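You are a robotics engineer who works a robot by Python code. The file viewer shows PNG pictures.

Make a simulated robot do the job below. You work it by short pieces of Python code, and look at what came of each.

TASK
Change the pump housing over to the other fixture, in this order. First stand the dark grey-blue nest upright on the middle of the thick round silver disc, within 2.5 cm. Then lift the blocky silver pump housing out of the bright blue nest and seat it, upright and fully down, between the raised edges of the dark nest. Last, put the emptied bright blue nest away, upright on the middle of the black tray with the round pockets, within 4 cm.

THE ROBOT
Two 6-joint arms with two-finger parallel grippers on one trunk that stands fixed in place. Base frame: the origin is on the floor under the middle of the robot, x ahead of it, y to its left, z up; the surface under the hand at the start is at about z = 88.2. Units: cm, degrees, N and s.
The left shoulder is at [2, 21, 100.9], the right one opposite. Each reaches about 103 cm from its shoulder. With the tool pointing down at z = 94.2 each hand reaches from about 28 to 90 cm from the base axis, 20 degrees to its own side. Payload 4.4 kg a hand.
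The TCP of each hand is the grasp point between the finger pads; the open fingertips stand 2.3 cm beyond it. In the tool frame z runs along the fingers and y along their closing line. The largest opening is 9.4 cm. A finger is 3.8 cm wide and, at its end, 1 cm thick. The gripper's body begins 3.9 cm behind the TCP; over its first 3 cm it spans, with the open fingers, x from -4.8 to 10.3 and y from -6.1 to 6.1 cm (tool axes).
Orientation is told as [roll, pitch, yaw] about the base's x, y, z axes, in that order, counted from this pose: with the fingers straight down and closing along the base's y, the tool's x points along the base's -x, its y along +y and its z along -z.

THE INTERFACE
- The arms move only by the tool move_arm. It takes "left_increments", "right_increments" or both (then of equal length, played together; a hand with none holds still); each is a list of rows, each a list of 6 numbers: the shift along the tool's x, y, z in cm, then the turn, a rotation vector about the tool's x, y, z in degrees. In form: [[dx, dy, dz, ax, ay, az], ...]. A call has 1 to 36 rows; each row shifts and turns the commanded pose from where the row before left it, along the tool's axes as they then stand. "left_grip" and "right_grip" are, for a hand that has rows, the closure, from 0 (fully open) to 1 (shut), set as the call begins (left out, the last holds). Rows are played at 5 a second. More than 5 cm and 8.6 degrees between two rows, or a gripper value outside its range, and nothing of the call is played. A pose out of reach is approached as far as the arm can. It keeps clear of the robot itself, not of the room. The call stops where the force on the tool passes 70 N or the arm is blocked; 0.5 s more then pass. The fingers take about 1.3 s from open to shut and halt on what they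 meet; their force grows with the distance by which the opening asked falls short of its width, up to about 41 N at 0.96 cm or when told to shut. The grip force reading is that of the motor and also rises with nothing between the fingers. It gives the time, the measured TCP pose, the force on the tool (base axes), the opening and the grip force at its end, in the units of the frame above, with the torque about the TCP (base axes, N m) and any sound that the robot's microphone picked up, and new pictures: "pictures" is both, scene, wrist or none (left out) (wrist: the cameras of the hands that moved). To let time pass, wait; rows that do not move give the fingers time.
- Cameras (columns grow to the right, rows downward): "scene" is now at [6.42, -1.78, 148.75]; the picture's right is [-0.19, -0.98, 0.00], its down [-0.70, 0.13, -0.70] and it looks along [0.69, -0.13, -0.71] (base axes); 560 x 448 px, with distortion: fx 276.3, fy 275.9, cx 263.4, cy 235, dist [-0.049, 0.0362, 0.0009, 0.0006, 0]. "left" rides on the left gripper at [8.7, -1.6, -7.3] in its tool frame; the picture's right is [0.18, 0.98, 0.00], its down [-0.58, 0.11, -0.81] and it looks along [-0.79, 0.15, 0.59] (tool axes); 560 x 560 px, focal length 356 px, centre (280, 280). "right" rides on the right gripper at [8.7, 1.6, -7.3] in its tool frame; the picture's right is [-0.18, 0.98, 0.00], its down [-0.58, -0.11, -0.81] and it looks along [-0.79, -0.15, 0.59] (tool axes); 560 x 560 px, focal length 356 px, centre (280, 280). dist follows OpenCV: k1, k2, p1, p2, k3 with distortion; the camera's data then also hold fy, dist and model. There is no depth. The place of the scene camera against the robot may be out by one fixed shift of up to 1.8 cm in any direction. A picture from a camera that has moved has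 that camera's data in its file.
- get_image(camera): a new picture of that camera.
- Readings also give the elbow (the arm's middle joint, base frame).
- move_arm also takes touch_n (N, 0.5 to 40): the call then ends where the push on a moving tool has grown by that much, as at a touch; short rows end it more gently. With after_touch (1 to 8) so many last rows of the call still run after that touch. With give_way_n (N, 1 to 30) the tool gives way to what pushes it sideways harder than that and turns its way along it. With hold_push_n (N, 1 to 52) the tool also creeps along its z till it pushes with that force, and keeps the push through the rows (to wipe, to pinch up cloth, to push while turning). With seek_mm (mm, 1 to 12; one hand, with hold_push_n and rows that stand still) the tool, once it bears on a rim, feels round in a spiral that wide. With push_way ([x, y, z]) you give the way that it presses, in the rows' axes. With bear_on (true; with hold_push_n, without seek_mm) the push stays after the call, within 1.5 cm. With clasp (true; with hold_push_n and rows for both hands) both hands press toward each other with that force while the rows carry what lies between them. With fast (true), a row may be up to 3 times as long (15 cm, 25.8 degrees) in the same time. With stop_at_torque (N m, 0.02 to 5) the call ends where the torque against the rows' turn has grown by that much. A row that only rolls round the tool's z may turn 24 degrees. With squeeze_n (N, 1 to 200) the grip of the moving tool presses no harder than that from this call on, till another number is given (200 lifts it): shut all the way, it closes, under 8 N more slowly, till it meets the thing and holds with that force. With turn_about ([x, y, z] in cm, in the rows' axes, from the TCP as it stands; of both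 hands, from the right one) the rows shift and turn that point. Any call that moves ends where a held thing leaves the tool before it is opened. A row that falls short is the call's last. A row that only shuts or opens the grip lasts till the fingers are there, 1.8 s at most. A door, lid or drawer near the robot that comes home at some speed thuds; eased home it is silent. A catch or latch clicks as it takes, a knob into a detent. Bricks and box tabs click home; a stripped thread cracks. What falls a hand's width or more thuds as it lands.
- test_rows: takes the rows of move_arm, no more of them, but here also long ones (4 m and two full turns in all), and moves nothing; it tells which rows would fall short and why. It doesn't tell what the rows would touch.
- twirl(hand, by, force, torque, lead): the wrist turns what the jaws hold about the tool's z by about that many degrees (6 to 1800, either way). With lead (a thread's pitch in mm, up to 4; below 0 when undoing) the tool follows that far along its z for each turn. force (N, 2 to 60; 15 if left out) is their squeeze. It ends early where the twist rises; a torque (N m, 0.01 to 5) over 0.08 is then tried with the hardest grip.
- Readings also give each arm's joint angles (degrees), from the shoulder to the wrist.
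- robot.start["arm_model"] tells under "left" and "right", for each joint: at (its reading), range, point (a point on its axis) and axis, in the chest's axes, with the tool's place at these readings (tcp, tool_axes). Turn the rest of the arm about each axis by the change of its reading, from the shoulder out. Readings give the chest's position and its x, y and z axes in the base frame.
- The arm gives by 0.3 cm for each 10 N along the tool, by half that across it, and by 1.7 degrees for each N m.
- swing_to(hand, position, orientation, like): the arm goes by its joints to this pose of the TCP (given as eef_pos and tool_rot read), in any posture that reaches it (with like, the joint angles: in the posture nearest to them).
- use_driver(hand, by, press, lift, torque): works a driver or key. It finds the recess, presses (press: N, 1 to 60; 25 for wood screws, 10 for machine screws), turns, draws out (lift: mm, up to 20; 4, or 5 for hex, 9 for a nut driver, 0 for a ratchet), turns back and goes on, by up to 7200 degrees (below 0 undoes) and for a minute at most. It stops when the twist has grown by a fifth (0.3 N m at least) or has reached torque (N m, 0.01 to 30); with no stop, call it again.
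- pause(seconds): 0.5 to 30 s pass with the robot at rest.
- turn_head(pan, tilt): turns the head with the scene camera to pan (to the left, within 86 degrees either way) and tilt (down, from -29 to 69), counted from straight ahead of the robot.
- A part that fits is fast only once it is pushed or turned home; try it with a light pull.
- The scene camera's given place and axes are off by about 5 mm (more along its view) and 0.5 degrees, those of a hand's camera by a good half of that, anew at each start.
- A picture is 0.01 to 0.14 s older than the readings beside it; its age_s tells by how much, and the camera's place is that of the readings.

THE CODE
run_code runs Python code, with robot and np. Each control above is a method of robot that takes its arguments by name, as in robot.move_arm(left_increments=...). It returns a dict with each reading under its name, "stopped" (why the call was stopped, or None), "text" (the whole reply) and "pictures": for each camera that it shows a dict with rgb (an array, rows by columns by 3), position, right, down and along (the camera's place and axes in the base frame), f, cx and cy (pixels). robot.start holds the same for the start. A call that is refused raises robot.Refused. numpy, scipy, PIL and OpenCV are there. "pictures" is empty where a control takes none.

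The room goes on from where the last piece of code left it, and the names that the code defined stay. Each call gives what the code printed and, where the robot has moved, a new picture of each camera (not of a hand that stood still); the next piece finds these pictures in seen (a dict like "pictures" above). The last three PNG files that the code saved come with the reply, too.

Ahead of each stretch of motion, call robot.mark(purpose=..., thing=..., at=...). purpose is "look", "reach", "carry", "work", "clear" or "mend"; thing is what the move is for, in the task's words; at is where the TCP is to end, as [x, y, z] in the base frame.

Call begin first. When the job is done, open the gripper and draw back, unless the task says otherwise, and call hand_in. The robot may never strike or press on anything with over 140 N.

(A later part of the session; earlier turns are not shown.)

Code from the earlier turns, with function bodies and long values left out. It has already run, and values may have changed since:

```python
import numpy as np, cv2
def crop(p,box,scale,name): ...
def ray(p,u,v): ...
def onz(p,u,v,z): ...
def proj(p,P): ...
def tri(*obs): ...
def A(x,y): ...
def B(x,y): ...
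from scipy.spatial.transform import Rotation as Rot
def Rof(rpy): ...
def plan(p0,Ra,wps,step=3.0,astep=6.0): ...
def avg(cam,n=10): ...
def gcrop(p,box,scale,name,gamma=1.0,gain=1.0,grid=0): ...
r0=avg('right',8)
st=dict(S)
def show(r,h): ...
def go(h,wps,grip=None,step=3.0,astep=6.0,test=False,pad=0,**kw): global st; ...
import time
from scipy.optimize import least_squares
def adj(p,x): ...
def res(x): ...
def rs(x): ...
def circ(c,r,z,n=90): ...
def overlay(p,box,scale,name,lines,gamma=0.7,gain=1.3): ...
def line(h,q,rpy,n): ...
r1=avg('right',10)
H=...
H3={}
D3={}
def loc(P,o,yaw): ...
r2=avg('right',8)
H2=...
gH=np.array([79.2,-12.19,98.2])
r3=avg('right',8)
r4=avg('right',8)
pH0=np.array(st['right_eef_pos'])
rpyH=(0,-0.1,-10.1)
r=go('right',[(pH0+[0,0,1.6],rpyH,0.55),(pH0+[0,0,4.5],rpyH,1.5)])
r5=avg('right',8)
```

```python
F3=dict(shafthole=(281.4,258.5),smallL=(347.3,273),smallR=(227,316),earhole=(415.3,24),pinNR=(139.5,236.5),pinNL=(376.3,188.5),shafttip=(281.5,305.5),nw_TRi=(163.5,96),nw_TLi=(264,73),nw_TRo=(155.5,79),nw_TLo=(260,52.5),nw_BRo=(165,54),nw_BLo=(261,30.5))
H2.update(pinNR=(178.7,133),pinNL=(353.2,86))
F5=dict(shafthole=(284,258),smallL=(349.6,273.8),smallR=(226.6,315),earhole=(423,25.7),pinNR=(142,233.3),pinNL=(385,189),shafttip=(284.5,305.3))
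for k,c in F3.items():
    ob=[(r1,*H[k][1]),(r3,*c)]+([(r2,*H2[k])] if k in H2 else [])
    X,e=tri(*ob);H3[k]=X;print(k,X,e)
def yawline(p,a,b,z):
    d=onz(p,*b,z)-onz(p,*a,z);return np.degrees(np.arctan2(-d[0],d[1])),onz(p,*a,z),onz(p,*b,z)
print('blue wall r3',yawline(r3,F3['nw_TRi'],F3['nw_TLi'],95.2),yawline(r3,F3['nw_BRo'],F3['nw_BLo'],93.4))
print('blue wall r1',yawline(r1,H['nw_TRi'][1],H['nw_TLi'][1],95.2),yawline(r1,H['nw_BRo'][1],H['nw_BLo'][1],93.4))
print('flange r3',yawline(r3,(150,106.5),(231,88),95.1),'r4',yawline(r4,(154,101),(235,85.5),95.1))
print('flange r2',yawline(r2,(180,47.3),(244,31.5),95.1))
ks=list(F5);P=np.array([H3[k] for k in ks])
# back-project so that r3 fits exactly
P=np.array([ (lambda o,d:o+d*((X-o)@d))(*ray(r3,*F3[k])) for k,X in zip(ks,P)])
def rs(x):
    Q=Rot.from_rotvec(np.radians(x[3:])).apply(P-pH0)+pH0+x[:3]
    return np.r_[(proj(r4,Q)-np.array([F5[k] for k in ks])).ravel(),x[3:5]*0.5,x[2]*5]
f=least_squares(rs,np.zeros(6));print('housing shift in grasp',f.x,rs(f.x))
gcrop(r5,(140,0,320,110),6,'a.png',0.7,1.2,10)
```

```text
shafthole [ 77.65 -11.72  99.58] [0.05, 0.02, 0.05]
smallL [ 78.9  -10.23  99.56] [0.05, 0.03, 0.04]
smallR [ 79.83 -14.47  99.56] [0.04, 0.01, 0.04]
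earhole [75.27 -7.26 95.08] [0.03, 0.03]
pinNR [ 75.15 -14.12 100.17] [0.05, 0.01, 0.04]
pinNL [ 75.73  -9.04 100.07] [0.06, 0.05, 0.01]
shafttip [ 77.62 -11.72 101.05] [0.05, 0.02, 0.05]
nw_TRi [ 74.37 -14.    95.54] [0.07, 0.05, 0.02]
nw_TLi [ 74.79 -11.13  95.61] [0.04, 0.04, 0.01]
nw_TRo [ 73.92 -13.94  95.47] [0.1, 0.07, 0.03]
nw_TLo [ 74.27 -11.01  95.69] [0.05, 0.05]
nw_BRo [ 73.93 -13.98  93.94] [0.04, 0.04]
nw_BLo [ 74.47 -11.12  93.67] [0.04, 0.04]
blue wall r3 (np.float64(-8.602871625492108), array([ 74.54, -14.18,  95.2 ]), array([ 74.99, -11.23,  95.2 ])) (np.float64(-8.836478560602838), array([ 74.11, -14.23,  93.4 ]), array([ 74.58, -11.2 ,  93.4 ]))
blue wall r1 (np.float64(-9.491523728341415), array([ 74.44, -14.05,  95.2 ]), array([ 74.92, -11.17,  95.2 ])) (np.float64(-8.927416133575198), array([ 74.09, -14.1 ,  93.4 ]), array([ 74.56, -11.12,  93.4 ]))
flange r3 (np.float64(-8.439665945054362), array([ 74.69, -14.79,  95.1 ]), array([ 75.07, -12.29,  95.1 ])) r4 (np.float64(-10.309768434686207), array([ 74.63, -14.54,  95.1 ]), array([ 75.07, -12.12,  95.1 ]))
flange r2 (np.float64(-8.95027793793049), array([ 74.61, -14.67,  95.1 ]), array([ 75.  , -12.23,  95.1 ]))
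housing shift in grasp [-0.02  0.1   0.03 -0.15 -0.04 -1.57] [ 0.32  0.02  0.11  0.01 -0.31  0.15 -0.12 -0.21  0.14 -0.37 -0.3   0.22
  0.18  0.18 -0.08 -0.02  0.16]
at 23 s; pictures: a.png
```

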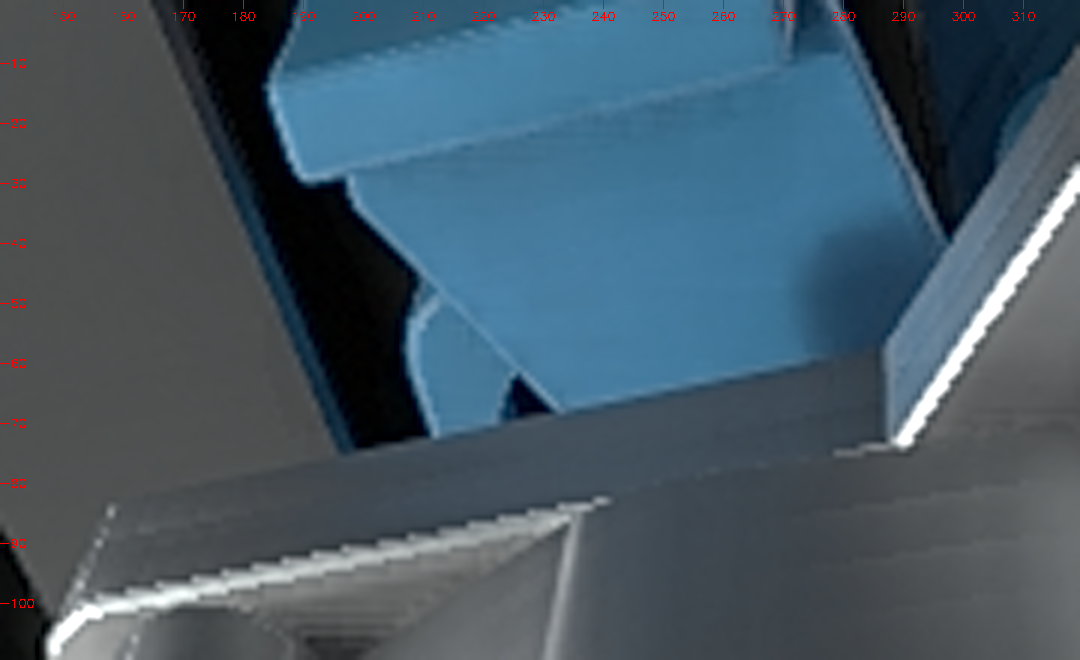

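```python
rpyS=(0,0,-5.9);pS=np.array([65.95,9.95,98.5])
wps=[((77.8,-10.2,103.6),(0,0,-9.7),2.6),((67.3,7.7,103.4),(0,0,-6.2),3.5),(pS+[0.2,-0.4,4.0],rpyS,2.5),(pS+[0,0,2.4],rpyS,1.0)]
go('right',wps,test=True)
robot.mark(purpose='carry',thing='blocky silver pump housing',at=[float(x) for x in pS])
r=go('right',wps,pad=1)
time.sleep(0.3)
r6=avg('right',10);sc4=avg('scene',6);l9=avg('left',6)
gcrop(r6,(140,0,320,110),6,'a.png',0.5,2.2,10)
print(proj(r6,D3['nearTL_i']),proj(r6,D3['nearTR_i']))
```

```text
10 every row is in reach
{'stopped': None, 'clock': 25.1, 'right_eef_pos': [66.03, 10.07, 100.84], 'right_tool_rot': [0.0, 0.1, -5.9], 'right_wrist_force': [-0.3, 0.0, -7.5], 'right_wrist_torque': [0.02, -0.02, -0.01], 'right_gripper_width': 6.21, 'right_grip_force': 40.9, 'right_joint angles': [-34.0, 53.6, 0.0, 75.6, -18.4, 63.6, 50.0]}
[[267.23  35.62]] [[172.53  48.38]]
at 25 s; pictures: scene, right, a.png
```

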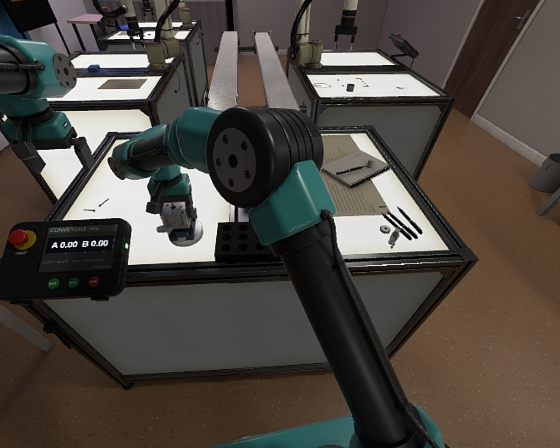

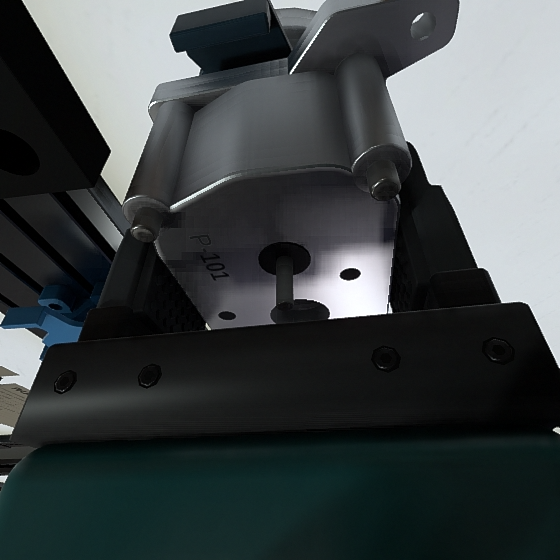

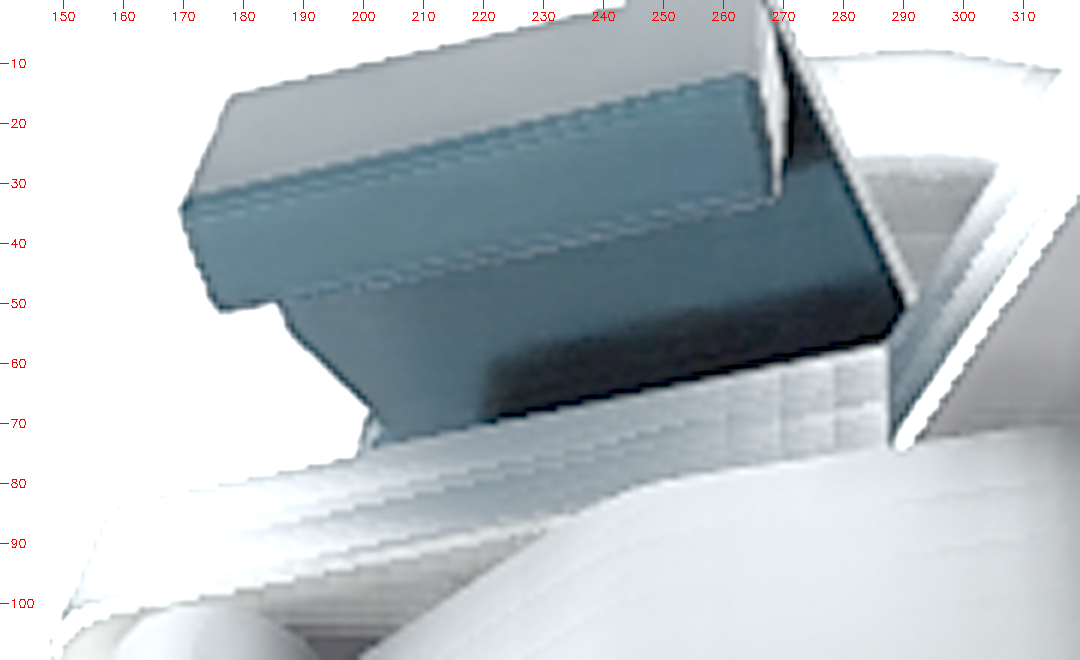

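```python
for z in (95.3,95.58,95.8):
    for n,p,a,b in [('r3',r3,F3['nw_TRi'],F3['nw_TLi']),('r5',r5,(190,30),(271,10))]:
        y,Pa,Pb=yawline(p,a,b,z);print('blue',n,z,round(y,2),Pa,Pb,round(np.linalg.norm(Pa-Pb),3), 'housing ctr local',loc([79.21,-12.36,z],(Pa+Pb)/2,-8.7))
for z in (95.55,95.83,96.05):
    y,Pa,Pb=yawline(r6,(175.7,51.5),(269,32),z);m=(Pa+Pb)/2
    print('dark',z,round(y,2),Pa,Pb,round(np.linalg.norm(Pa-Pb),3),'tcp local',loc(st['right_eef_pos'],m,-6.0))
print(yawline(r6,(178,15),(243,0.7),94.1),yawline(r6,(172,31.5),(264,11.5),95.7))
print('flange bottom',yawline(r6,(200,75.3),(287,56.3),97.0))
gcrop(r6,(0,220,140,380),6,'a.png',0.6,1.5,10)
gcrop(l9,(0,0,100,80),9,'b.png',0.6,1.6,10)
gcrop(sc4,(150,150,300,275),6.5,'c.png',0.7,1.1,10)
```

```text
blue r3 95.3 -8.6 [ 74.5  -14.13  95.3 ] [ 74.95 -11.21  95.3 ] 2.954 housing ctr local [4.39 0.99 0.  ]
blue r5 95.3 -9.03 [ 74.33 -14.02  95.3 ] [ 74.79 -11.1   95.3 ] 2.956 housing ctr local [4.56 0.9  0.  ]
blue r3 95.58 -8.6 [ 74.4  -14.    95.58] [ 74.83 -11.16  95.58] 2.874 housing ctr local [4.5  0.91 0.  ]
blue r5 95.58 -9.03 [ 74.26 -13.93  95.58] [ 74.72 -11.06  95.58] 2.899 housing ctr local [4.65 0.85 0.  ]
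blue r3 95.8 -8.6 [ 74.33 -13.9   95.8 ] [ 74.75 -11.12  95.8 ] 2.81 housing ctr local [4.6  0.85 0.  ]
blue r5 95.8 -9.03 [ 74.21 -13.85  95.8 ] [ 74.66 -11.03  95.8 ] 2.855 housing ctr local [4.71 0.81 0.  ]
dark 95.55 -6.13 [61.17  7.97 95.55] [61.49 10.95 95.55] 2.999 tcp local [4.61 1.1  5.29]
dark 95.83 -6.13 [61.09  8.07 95.83] [61.4  10.99 95.83] 2.932 tcp local [4.7  1.04 5.01]
dark 96.05 -6.13 [61.02  8.15 96.05] [61.33 11.01 96.05] 2.879 tcp local [4.78 0.99 4.79]
(np.float64(-6.313187184436058), array([60.65,  8.07, 94.1 ]), array([60.89, 10.25, 94.1 ])) (np.float64(-6.148135019276774), array([60.61,  8.19, 95.7 ]), array([60.91, 10.99, 95.7 ]))
flange bottom (np.float64(-5.072419581133318), array([61.5 ,  8.86, 97.  ]), array([61.73, 11.44, 97.  ]))
at 25 s; pictures: a.png, b.png, c.png
```

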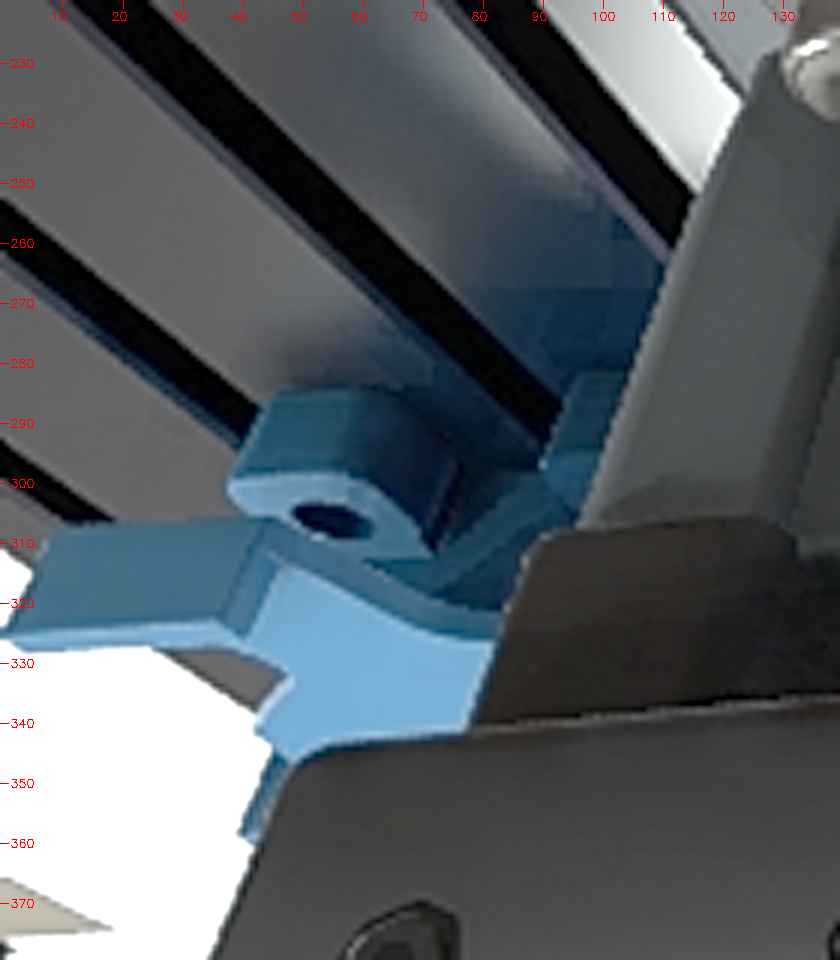

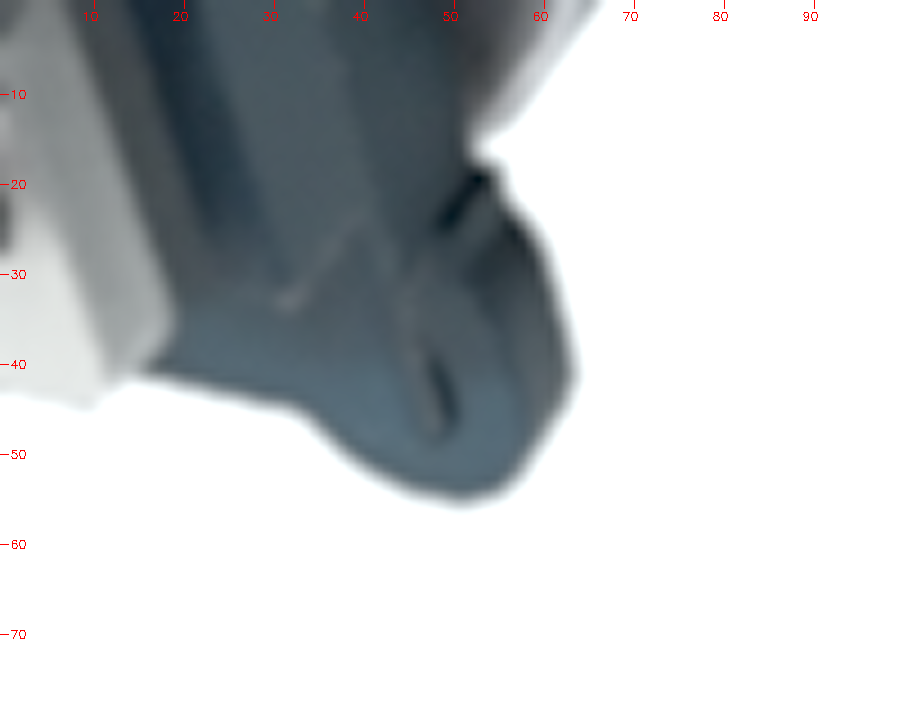

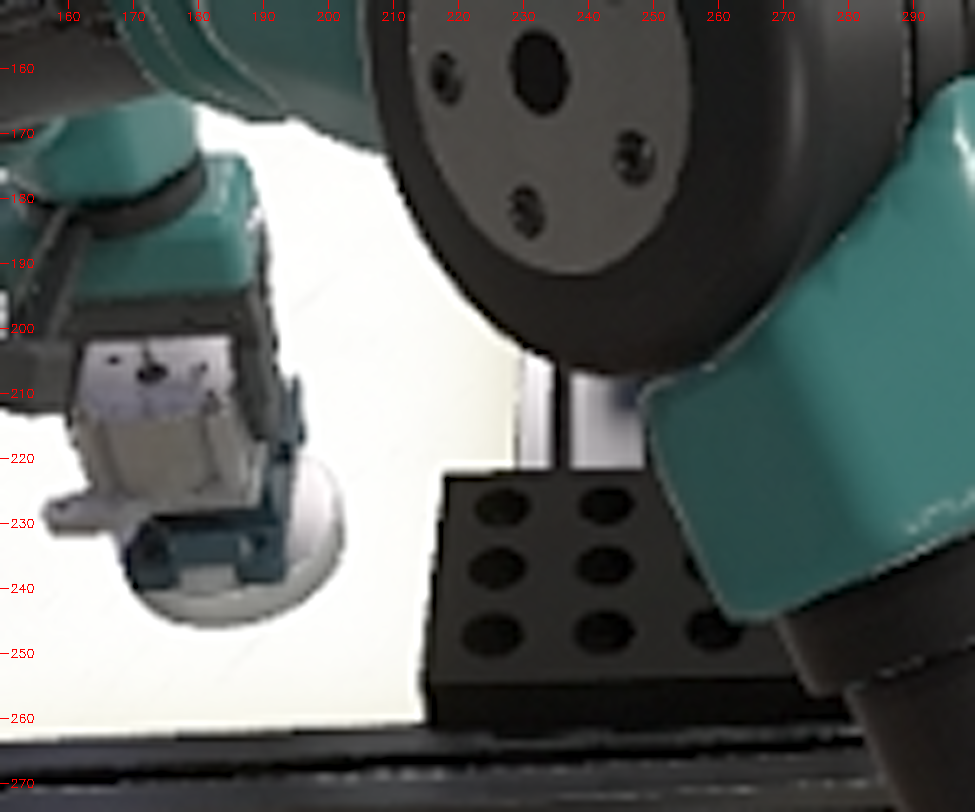

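```python
pS=np.array([65.87,9.96,98.6]);rpyS=(0,0,-6.0)
robot.mark(purpose='carry',thing='blocky silver pump housing',at=[float(x) for x in pS])
r=go('right',[(pS+[0,0,1.6],rpyS,0.35),(pS+[0,0,-0.6],rpyS,0.2)],touch_n=6)
r7=avg('right',8)
gcrop(r7,(135,20,305,135),6,'a.png',0.6,1.6,10)
```

```text
{'stopped': "stopped in row 8 (right hand): the force on the tool changed by as much as was asked; the commanded pose now lies on the row's line, as far along as the tool got", 'clock': 27.2, 'right_eef_pos': [65.82, 9.82, 99.69], 'right_tool_rot': [-0.4, -0.3, -5.8], 'right_wrist_force': [-1.0, 0.5, -6.4], 'right_wrist_torque': [-0.05, 0.02, -0.01], 'right_gripper_width': 6.21, 'right_grip_force': 40.9, 'right_joint angles': [-33.8, 53.7, 0.0, 77.3, -19.3, 62.0, 50.8]}
at 27 s; pictures: scene, right, a.png
```

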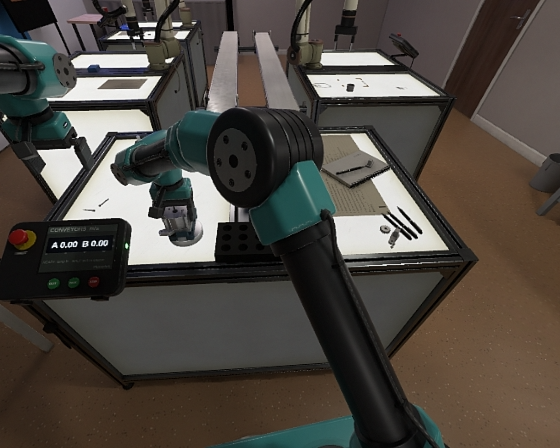

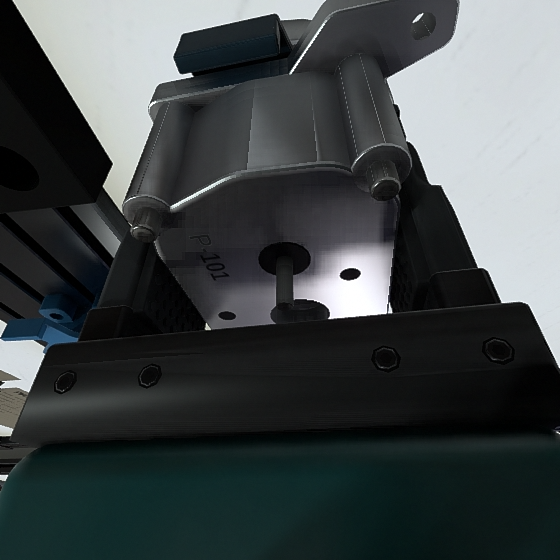

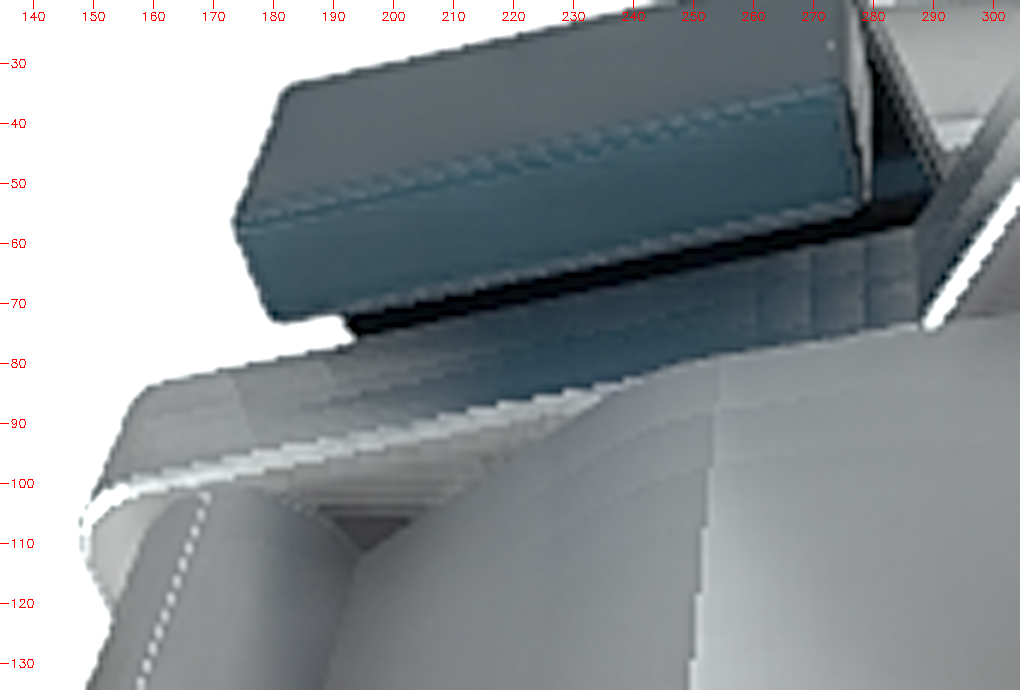

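```python
for z in (95.6,95.83,96.05):
    y,Pa,Pb=yawline(r7,(179.5,73.3),(279,53),z);m=(Pa+Pb)/2
    print('dark',z,round(y,2),Pa,Pb,round(np.linalg.norm(Pa-Pb),3),'tcp local',loc(st['right_eef_pos'],m,-6.0))
print(tri((r6,269,32),(r7,279,53)),tri((r6,175.7,51.5),(r7,179.5,73.3)))
# housing features in tool frame -> relative to wall; blue reference
Rr3=Rof([0.1,-0.2,-10.1])
for n,p,ft,z,wl,wz,yw in [('blue r3',r3,((146,113),(283,75)),95.45,(F3['nw_TRi'],F3['nw_TLi']),95.58,-8.7),('blue r4',r4,((148,109),(289.5,74)),95.45,((164,95.5),(265,72.5)),95.58,-8.7),('dark r7',r7,((148,109),(289.5,74)),95.45+1.46,((179.5,73.3),(279,53)),95.9,-6.1)]:
    y,Pa,Pb=yawline(p,*wl,wz);m=(Pa+Pb)/2
    print(n,[loc(onz(p,*uv,z),m,yw) for uv in ft])
r=robot.pause(seconds=0.5);st.update(r);show(r,'right')
l10=avg('left',6);gcrop(l10,(0,0,100,80),9,'b.png',0.6,1.6,10)
print(np.abs(l10['f32']-l9['f32'])[10:60,35:70].mean())
```

```text
dark 95.6 -5.92 [61.22  7.81 95.6 ] [61.54 10.87 95.6 ] 3.072 tcp local [4.36 0.94 4.09]
dark 95.83 -5.92 [61.14  7.9  95.83] [61.45 10.9  95.83] 3.01 tcp local [4.45 0.89 3.86]
dark 96.05 -5.92 [61.07  7.99 96.05] [61.37 10.92 96.05] 2.951 tcp local [4.54 0.84 3.64]
(array([61.13, 11.05, 96.68]), [0.05, 0.05]) (array([60.5 ,  8.7 , 97.74]), [0.06, 0.06])
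blue r3 [array([ 0.41, -2.22, -0.13]), array([ 0.21,  1.91, -0.13])]
blue r4 [array([ 0.32, -2.13, -0.13]), array([ 0.22,  2.06, -0.13])]
dark r7 [array([ 0.38, -2.45,  1.01]), array([0.16, 1.76, 1.01])]
{'stopped': None, 'clock': 27.7, 'right_eef_pos': [65.74, 9.85, 99.88], 'right_tool_rot': [0.0, -0.1, -5.9], 'right_wrist_force': [0.3, 1.2, -6.5], 'right_wrist_torque': [-0.06, -0.02, 0.03], 'right_gripper_width': 6.21, 'right_grip_force': 41.2, 'right_joint angles': [-33.8, 53.6, 0.0, 77.3, -18.8, 61.9, 50.4]}
2.1677144
at 28 s; pictures: scene, b.png
```

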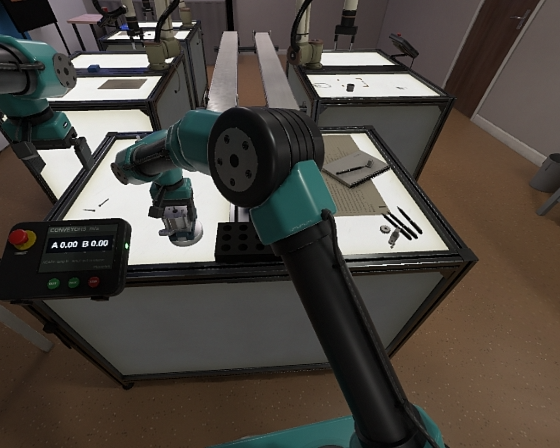

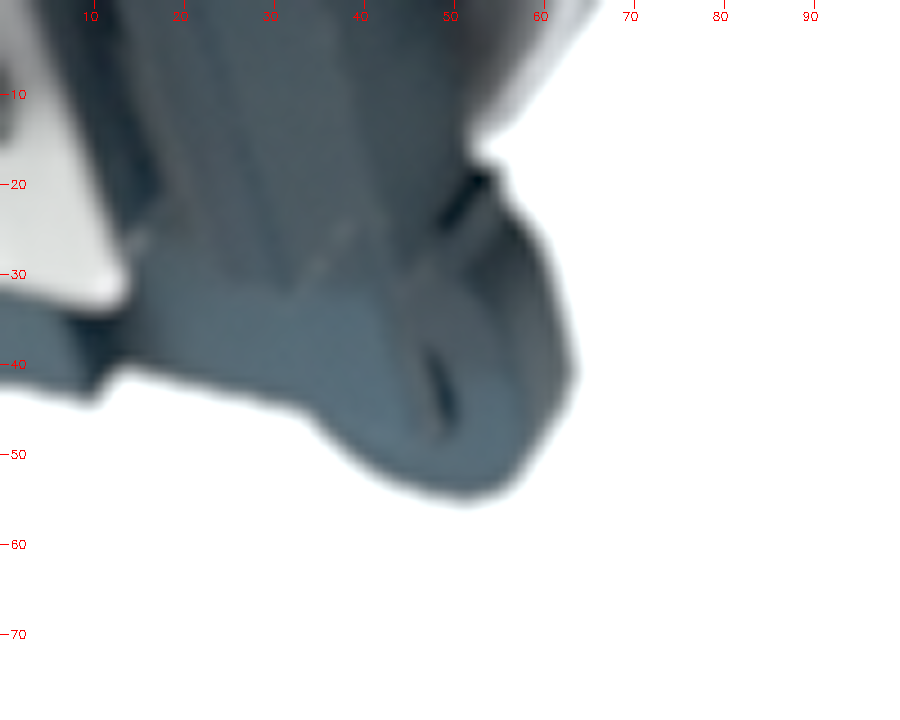

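```python
r8=avg('right',8)
print(r7['position'],r8['position'],np.abs(r8['f32']-r7['f32'])[10:80,170:290].mean())
gcrop(r8,(135,10,305,125),6,'a.png',0.6,1.6,10)
```

```text
[ 57.26  12.24 107.01] [ 57.23  12.22 107.16] 11.9068
at 28 s; pictures: a.png
```

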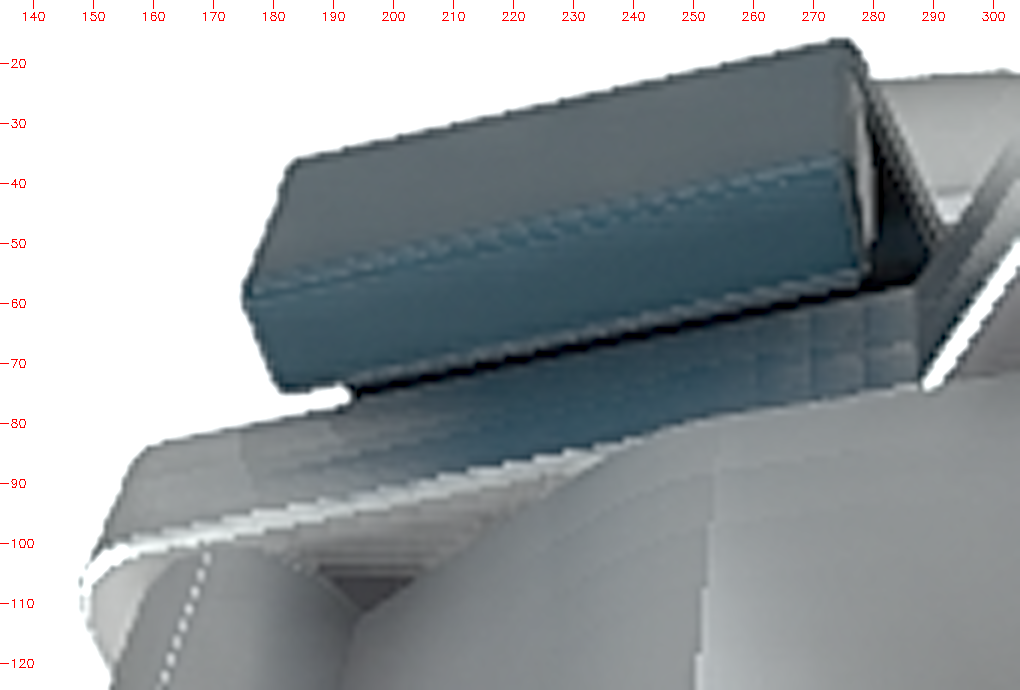

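```python
robot.mark(purpose='carry',thing='blocky silver pump housing',at=[65.9,10.08,98.7])
r=robot.move_arm(right_increments=[[-0.14,0.24,0,0,0,0],[0.]*6]);st.update(r);show(r,'right')
r9=avg('right',8)
gcrop(r9,(135,10,305,125),6,'a.png',0.6,1.6,10)
```

```text
{'stopped': None, 'clock': 28.2, 'right_eef_pos': [65.84, 10.1, 99.73], 'right_tool_rot': [-0.1, 0.0, -5.9], 'right_wrist_force': [0.4, 0.1, -7.5], 'right_wrist_torque': [0.02, 0.01, -0.01], 'right_gripper_width': 6.21, 'right_grip_force': 41.2, 'right_joint angles': [-33.8, 54.0, 0.0, 76.6, -18.6, 62.3, 50.3]}
at 28 s; pictures: scene, right, a.png
```

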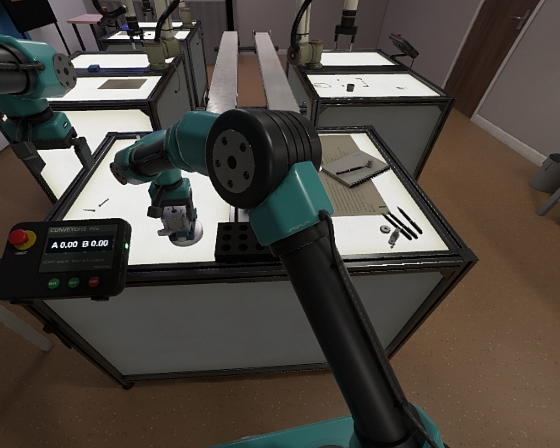

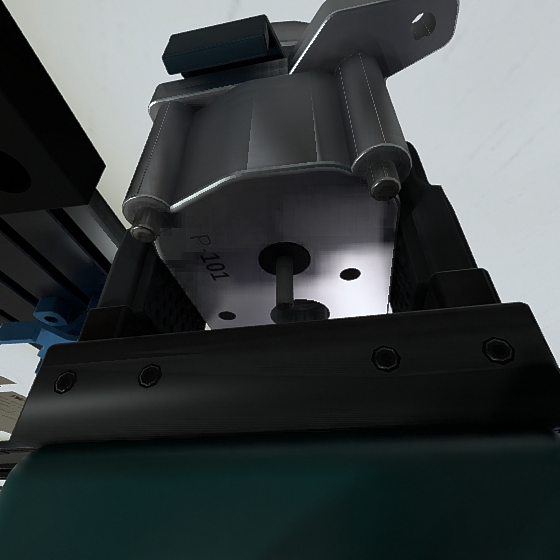

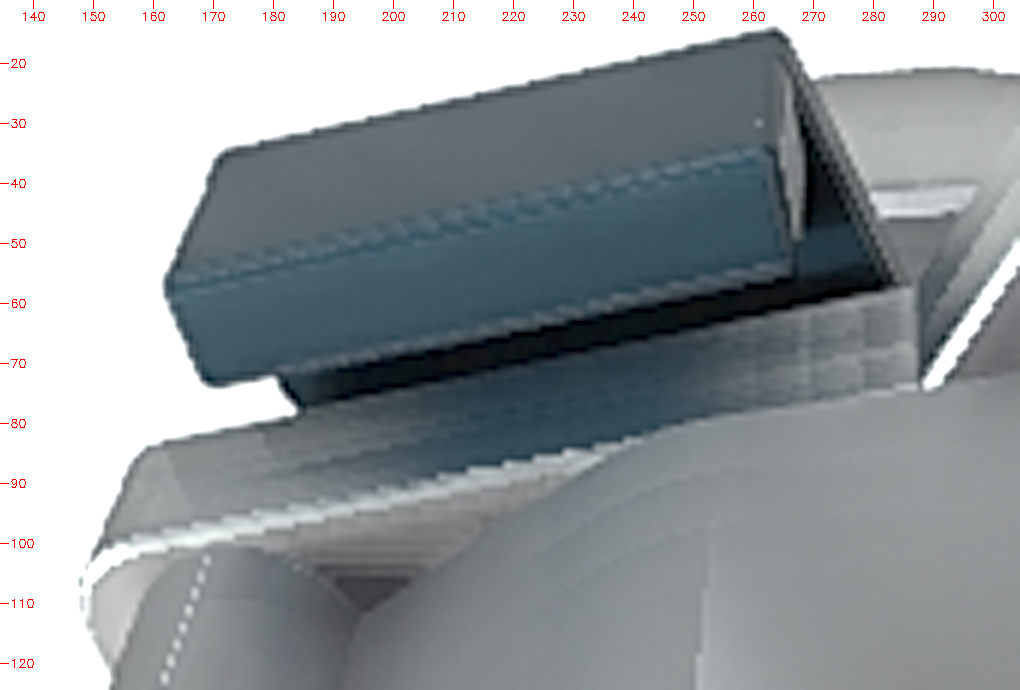

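```python
robot.mark(purpose='carry',thing='blocky silver pump housing',at=[65.85,10.06,98.7])
rows=[[0,-0.04,0.15,0,0,0]]+[[0,0,0.18,0,0,0]]*8
r=robot.move_arm(right_increments=rows,touch_n=8);st.update(r);show(r,'right')
r10=avg('right',8)
gcrop(r10,(135,20,305,135),6,'a.png',0.6,1.6,10)
```

```text
{'stopped': "stopped in row 8 (right hand): the force on the tool changed by as much as was asked; the commanded pose now lies on the row's line, as far along as the tool got", 'clock': 30.4, 'right_eef_pos': [65.86, 10.05, 98.88], 'right_tool_rot': [-0.1, -0.2, -6.0], 'right_wrist_force': [-0.2, -0.3, -6.4], 'right_wrist_torque': [0.03, -0.01, -0.02], 'right_gripper_width': 6.21, 'right_grip_force': 40.9, 'right_joint angles': [-33.7, 54.4, 0.0, 77.3, -19.2, 61.1, 50.9]}
at 30 s; pictures: scene, right, a.png
```

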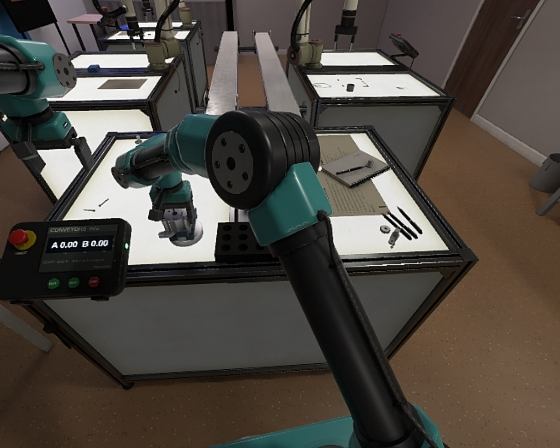

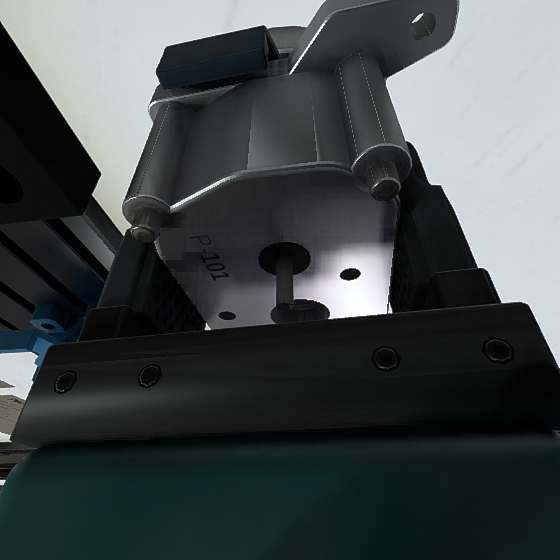

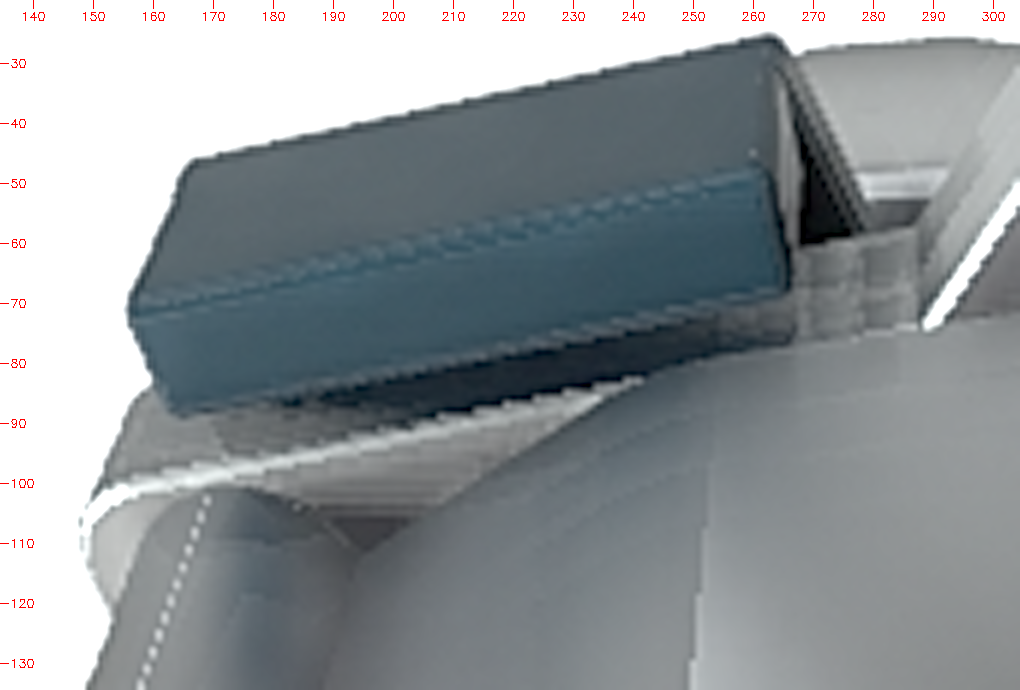

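```python
robot.mark(purpose='carry',thing='blocky silver pump housing',at=[65.86,10.05,98.75])
r=robot.move_arm(right_increments=[[0,0,0.15,0,0,0],[0,0,0.15,0,0,0],[0.]*6,[0.]*6]);st.update(r);show(r,'right')
r11=avg('right',8)
gcrop(r11,(135,20,305,135),6,'a.png',0.6,1.6,10)
```

```text
{'stopped': None, 'clock': 31.2, 'right_eef_pos': [65.85, 10.05, 98.88], 'right_tool_rot': [-0.1, -0.2, -6.0], 'right_wrist_force': [-0.8, 0.2, 2.7], 'right_wrist_torque': [0.02, 0.04, -0.02], 'right_gripper_width': 6.21, 'right_grip_force': 41.4, 'right_joint angles': [-33.7, 54.4, 0.0, 77.3, -19.3, 61.1, 50.9]}
at 31 s; pictures: scene, a.png
```

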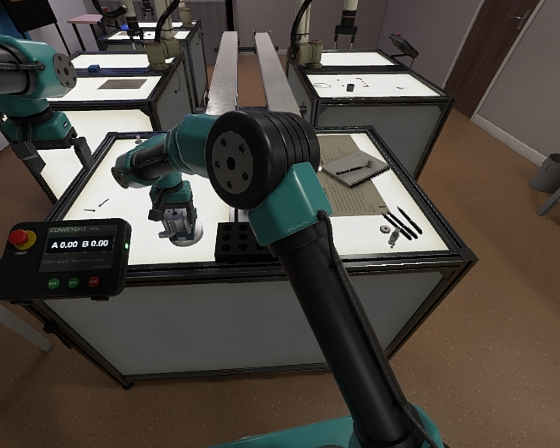

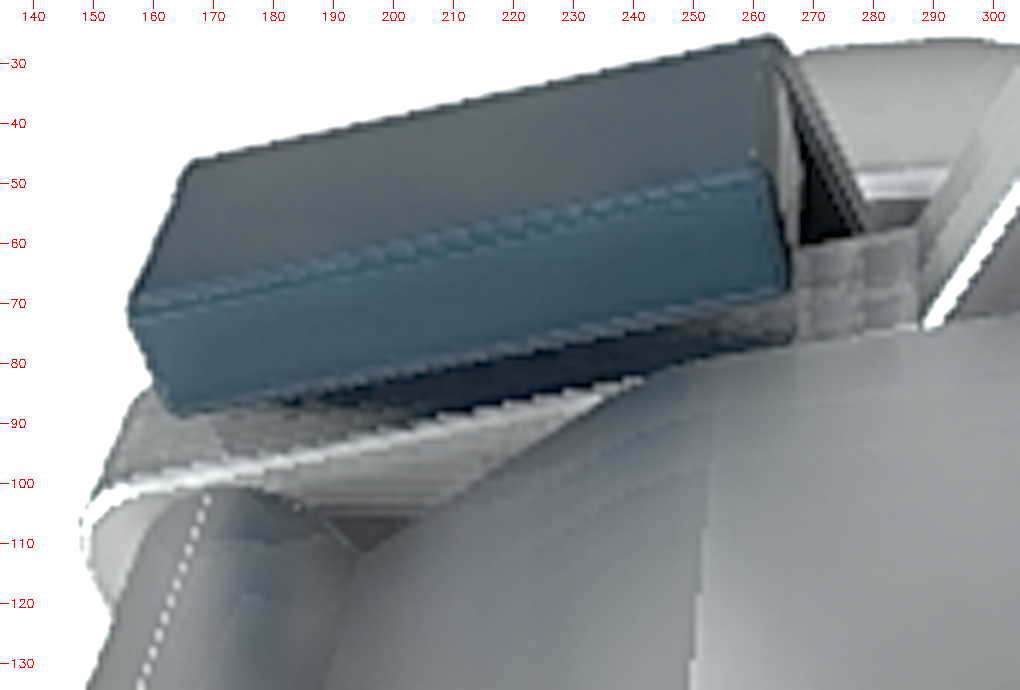

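```python
robot.mark(purpose='clear',thing='blocky silver pump housing',at=[65.85,10.05,105])
r=robot.move_arm(right_increments=[[0.]*6],right_grip=0.0);st.update(r);show(r,'right')
r12=avg('right',8);l11=avg('left',6)
gcrop(r12,(100,0,480,330),2.8,'a.png',0.7,1.3,20)
gcrop(l11,(0,0,100,80),9,'b.png',0.6,1.6,10)
```

```text
{'stopped': None, 'clock': 32.9, 'right_eef_pos': [65.86, 10.05, 98.91], 'right_tool_rot': [-0.1, -0.2, -6.0], 'right_wrist_force': [-0.6, -0.3, 0.1], 'right_wrist_torque': [0.06, -0.01, -0.02], 'right_gripper_width': 9.39, 'right_grip_force': 0.1, 'right_joint angles': [-33.7, 54.4, 0.0, 77.3, -19.2, 61.1, 50.9]}
at 33 s; pictures: scene, right, a.png, b.png
```

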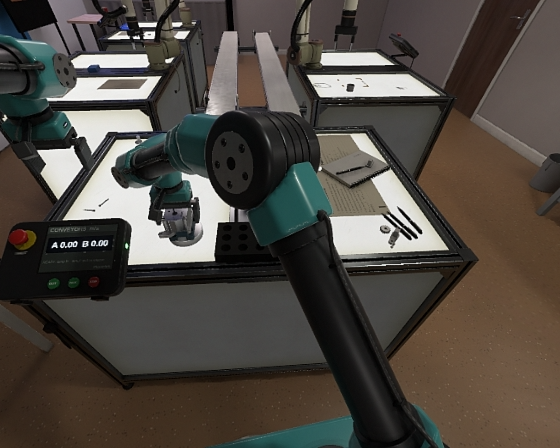

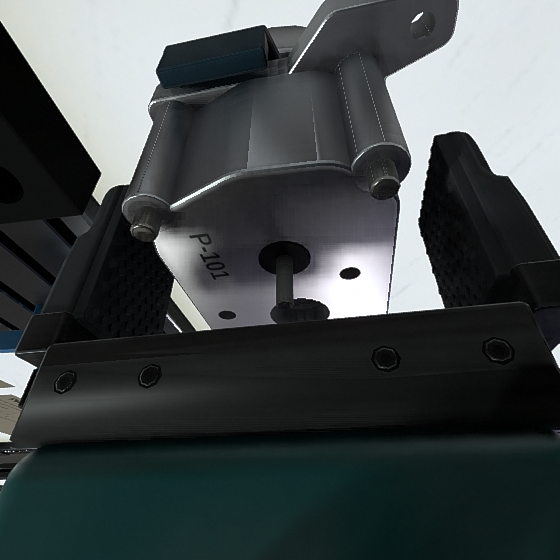

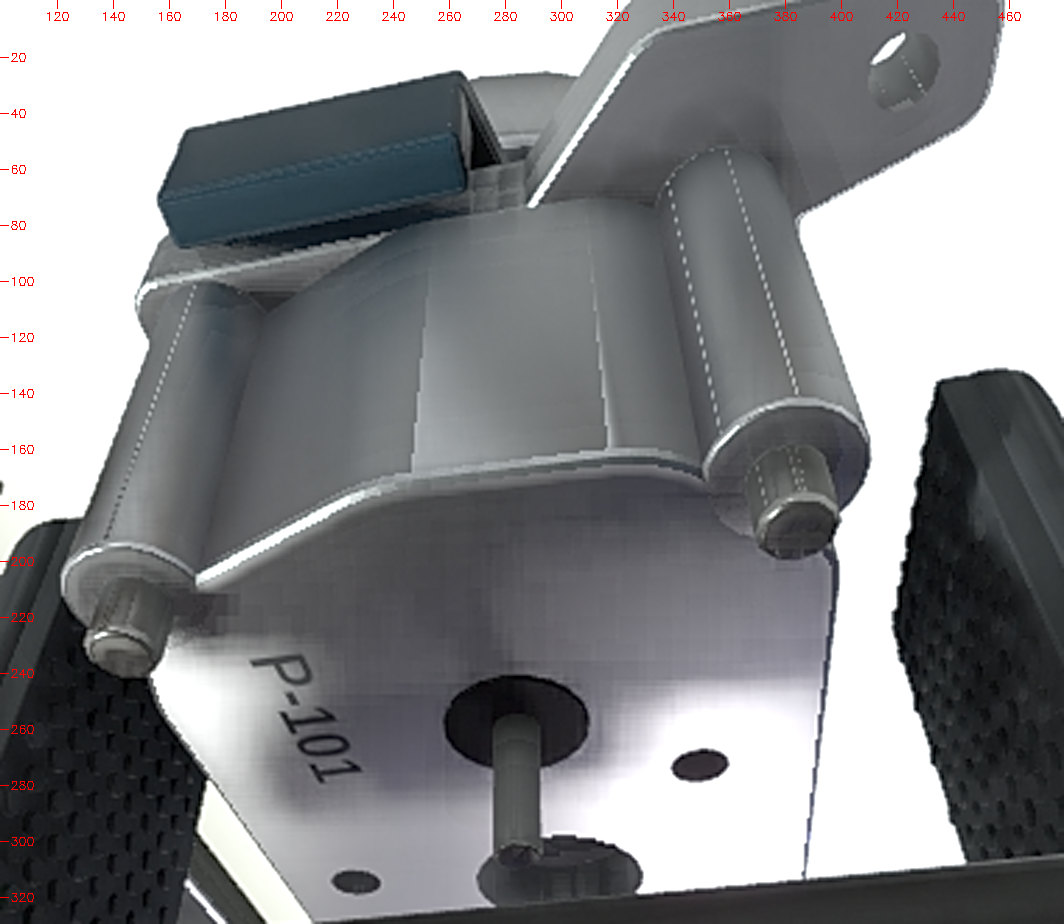

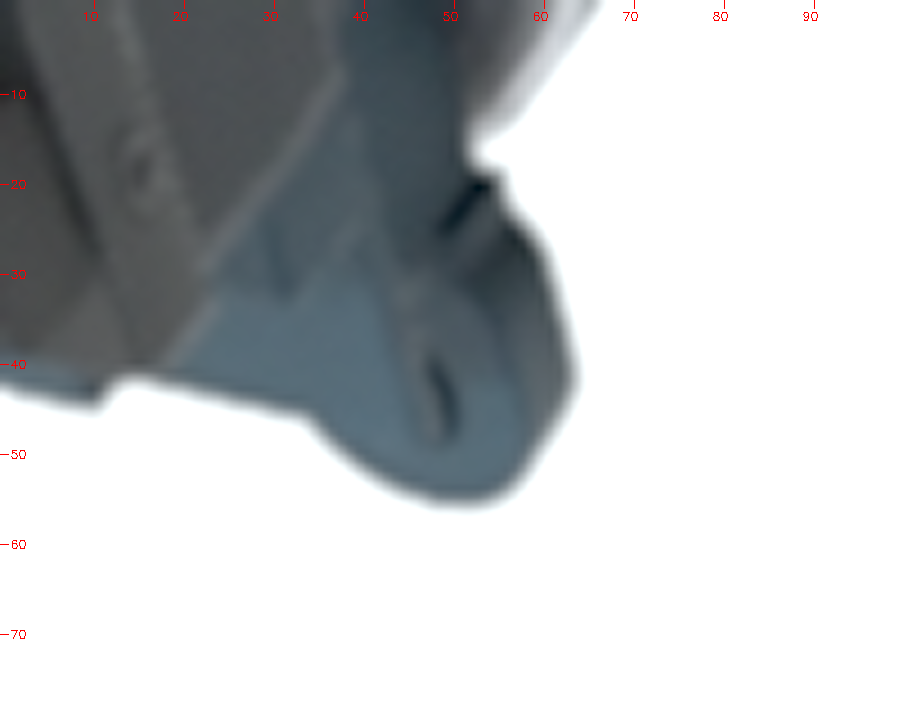

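```python
p=np.array(st['right_eef_pos']);rpyB=(0,0,-8.7)
robot.mark(purpose='clear',thing='blocky silver pump housing',at=[float(p[0]),float(p[1]),105.3])
w1=[(p+[0,0,6.0],(0,0,-6),2.0)]
w2=[(p+[0.9,-1.6,7.2],(0,0,-6.2),2.0),((72,0.5,106.2),(0,0,-7.2),3.5),((78.6,-10.6,104.2),(0,0,-8.5),3.5),((80.0,-12.35,102.0),rpyB,1.6)]
go('right',w1+w2,test=True)
r=go('right',w1)
r13=avg('right',6)
robot.mark(purpose='reach',thing='bright blue nest',at=[80.0,-12.35,102.0])
r=go('right',w2,pad=1)
time.sleep(0.4)
r14=avg('right',8);sc5=avg('scene',10);l12=avg('left',6)
gcrop(r14,(150,0,430,260),3.8,'a.png',0.7,1.2,10)
gcrop(r13,(150,0,430,260),3.8,'b.png',0.7,1.3,10)
gcrop(sc5,(150,150,300,275),6.5,'c.png',0.7,1.1,10)
```

```text
14 every row is in reach
{'stopped': None, 'clock': 33.9, 'right_eef_pos': [66.01, 10.13, 104.53], 'right_tool_rot': [0.0, 0.3, -6.0], 'right_wrist_force': [-0.2, -0.3, -0.5], 'right_wrist_torque': [0.01, -0.03, 0.01], 'right_gripper_width': 9.39, 'right_grip_force': 0.0, 'right_joint angles': [-34.9, 52.1, 0.0, 72.6, -17.4, 68.2, 49.3]}
{'stopped': None, 'clock': 36.7, 'right_eef_pos': [80.05, -12.42, 101.77], 'right_tool_rot': [0.3, 0.1, -8.5], 'right_wrist_force': [-0.8, 0.3, -0.1], 'right_wrist_torque': [-0.03, 0.01, -0.02], 'right_gripper_width': 9.39, 'right_grip_force': 0.1, 'right_joint angles': [-15.2, 58.4, 0.0, 51.3, -19.5, 76.5, 29.4]}
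at 37 s; pictures: scene, right, a.png, b.png, c.png
```

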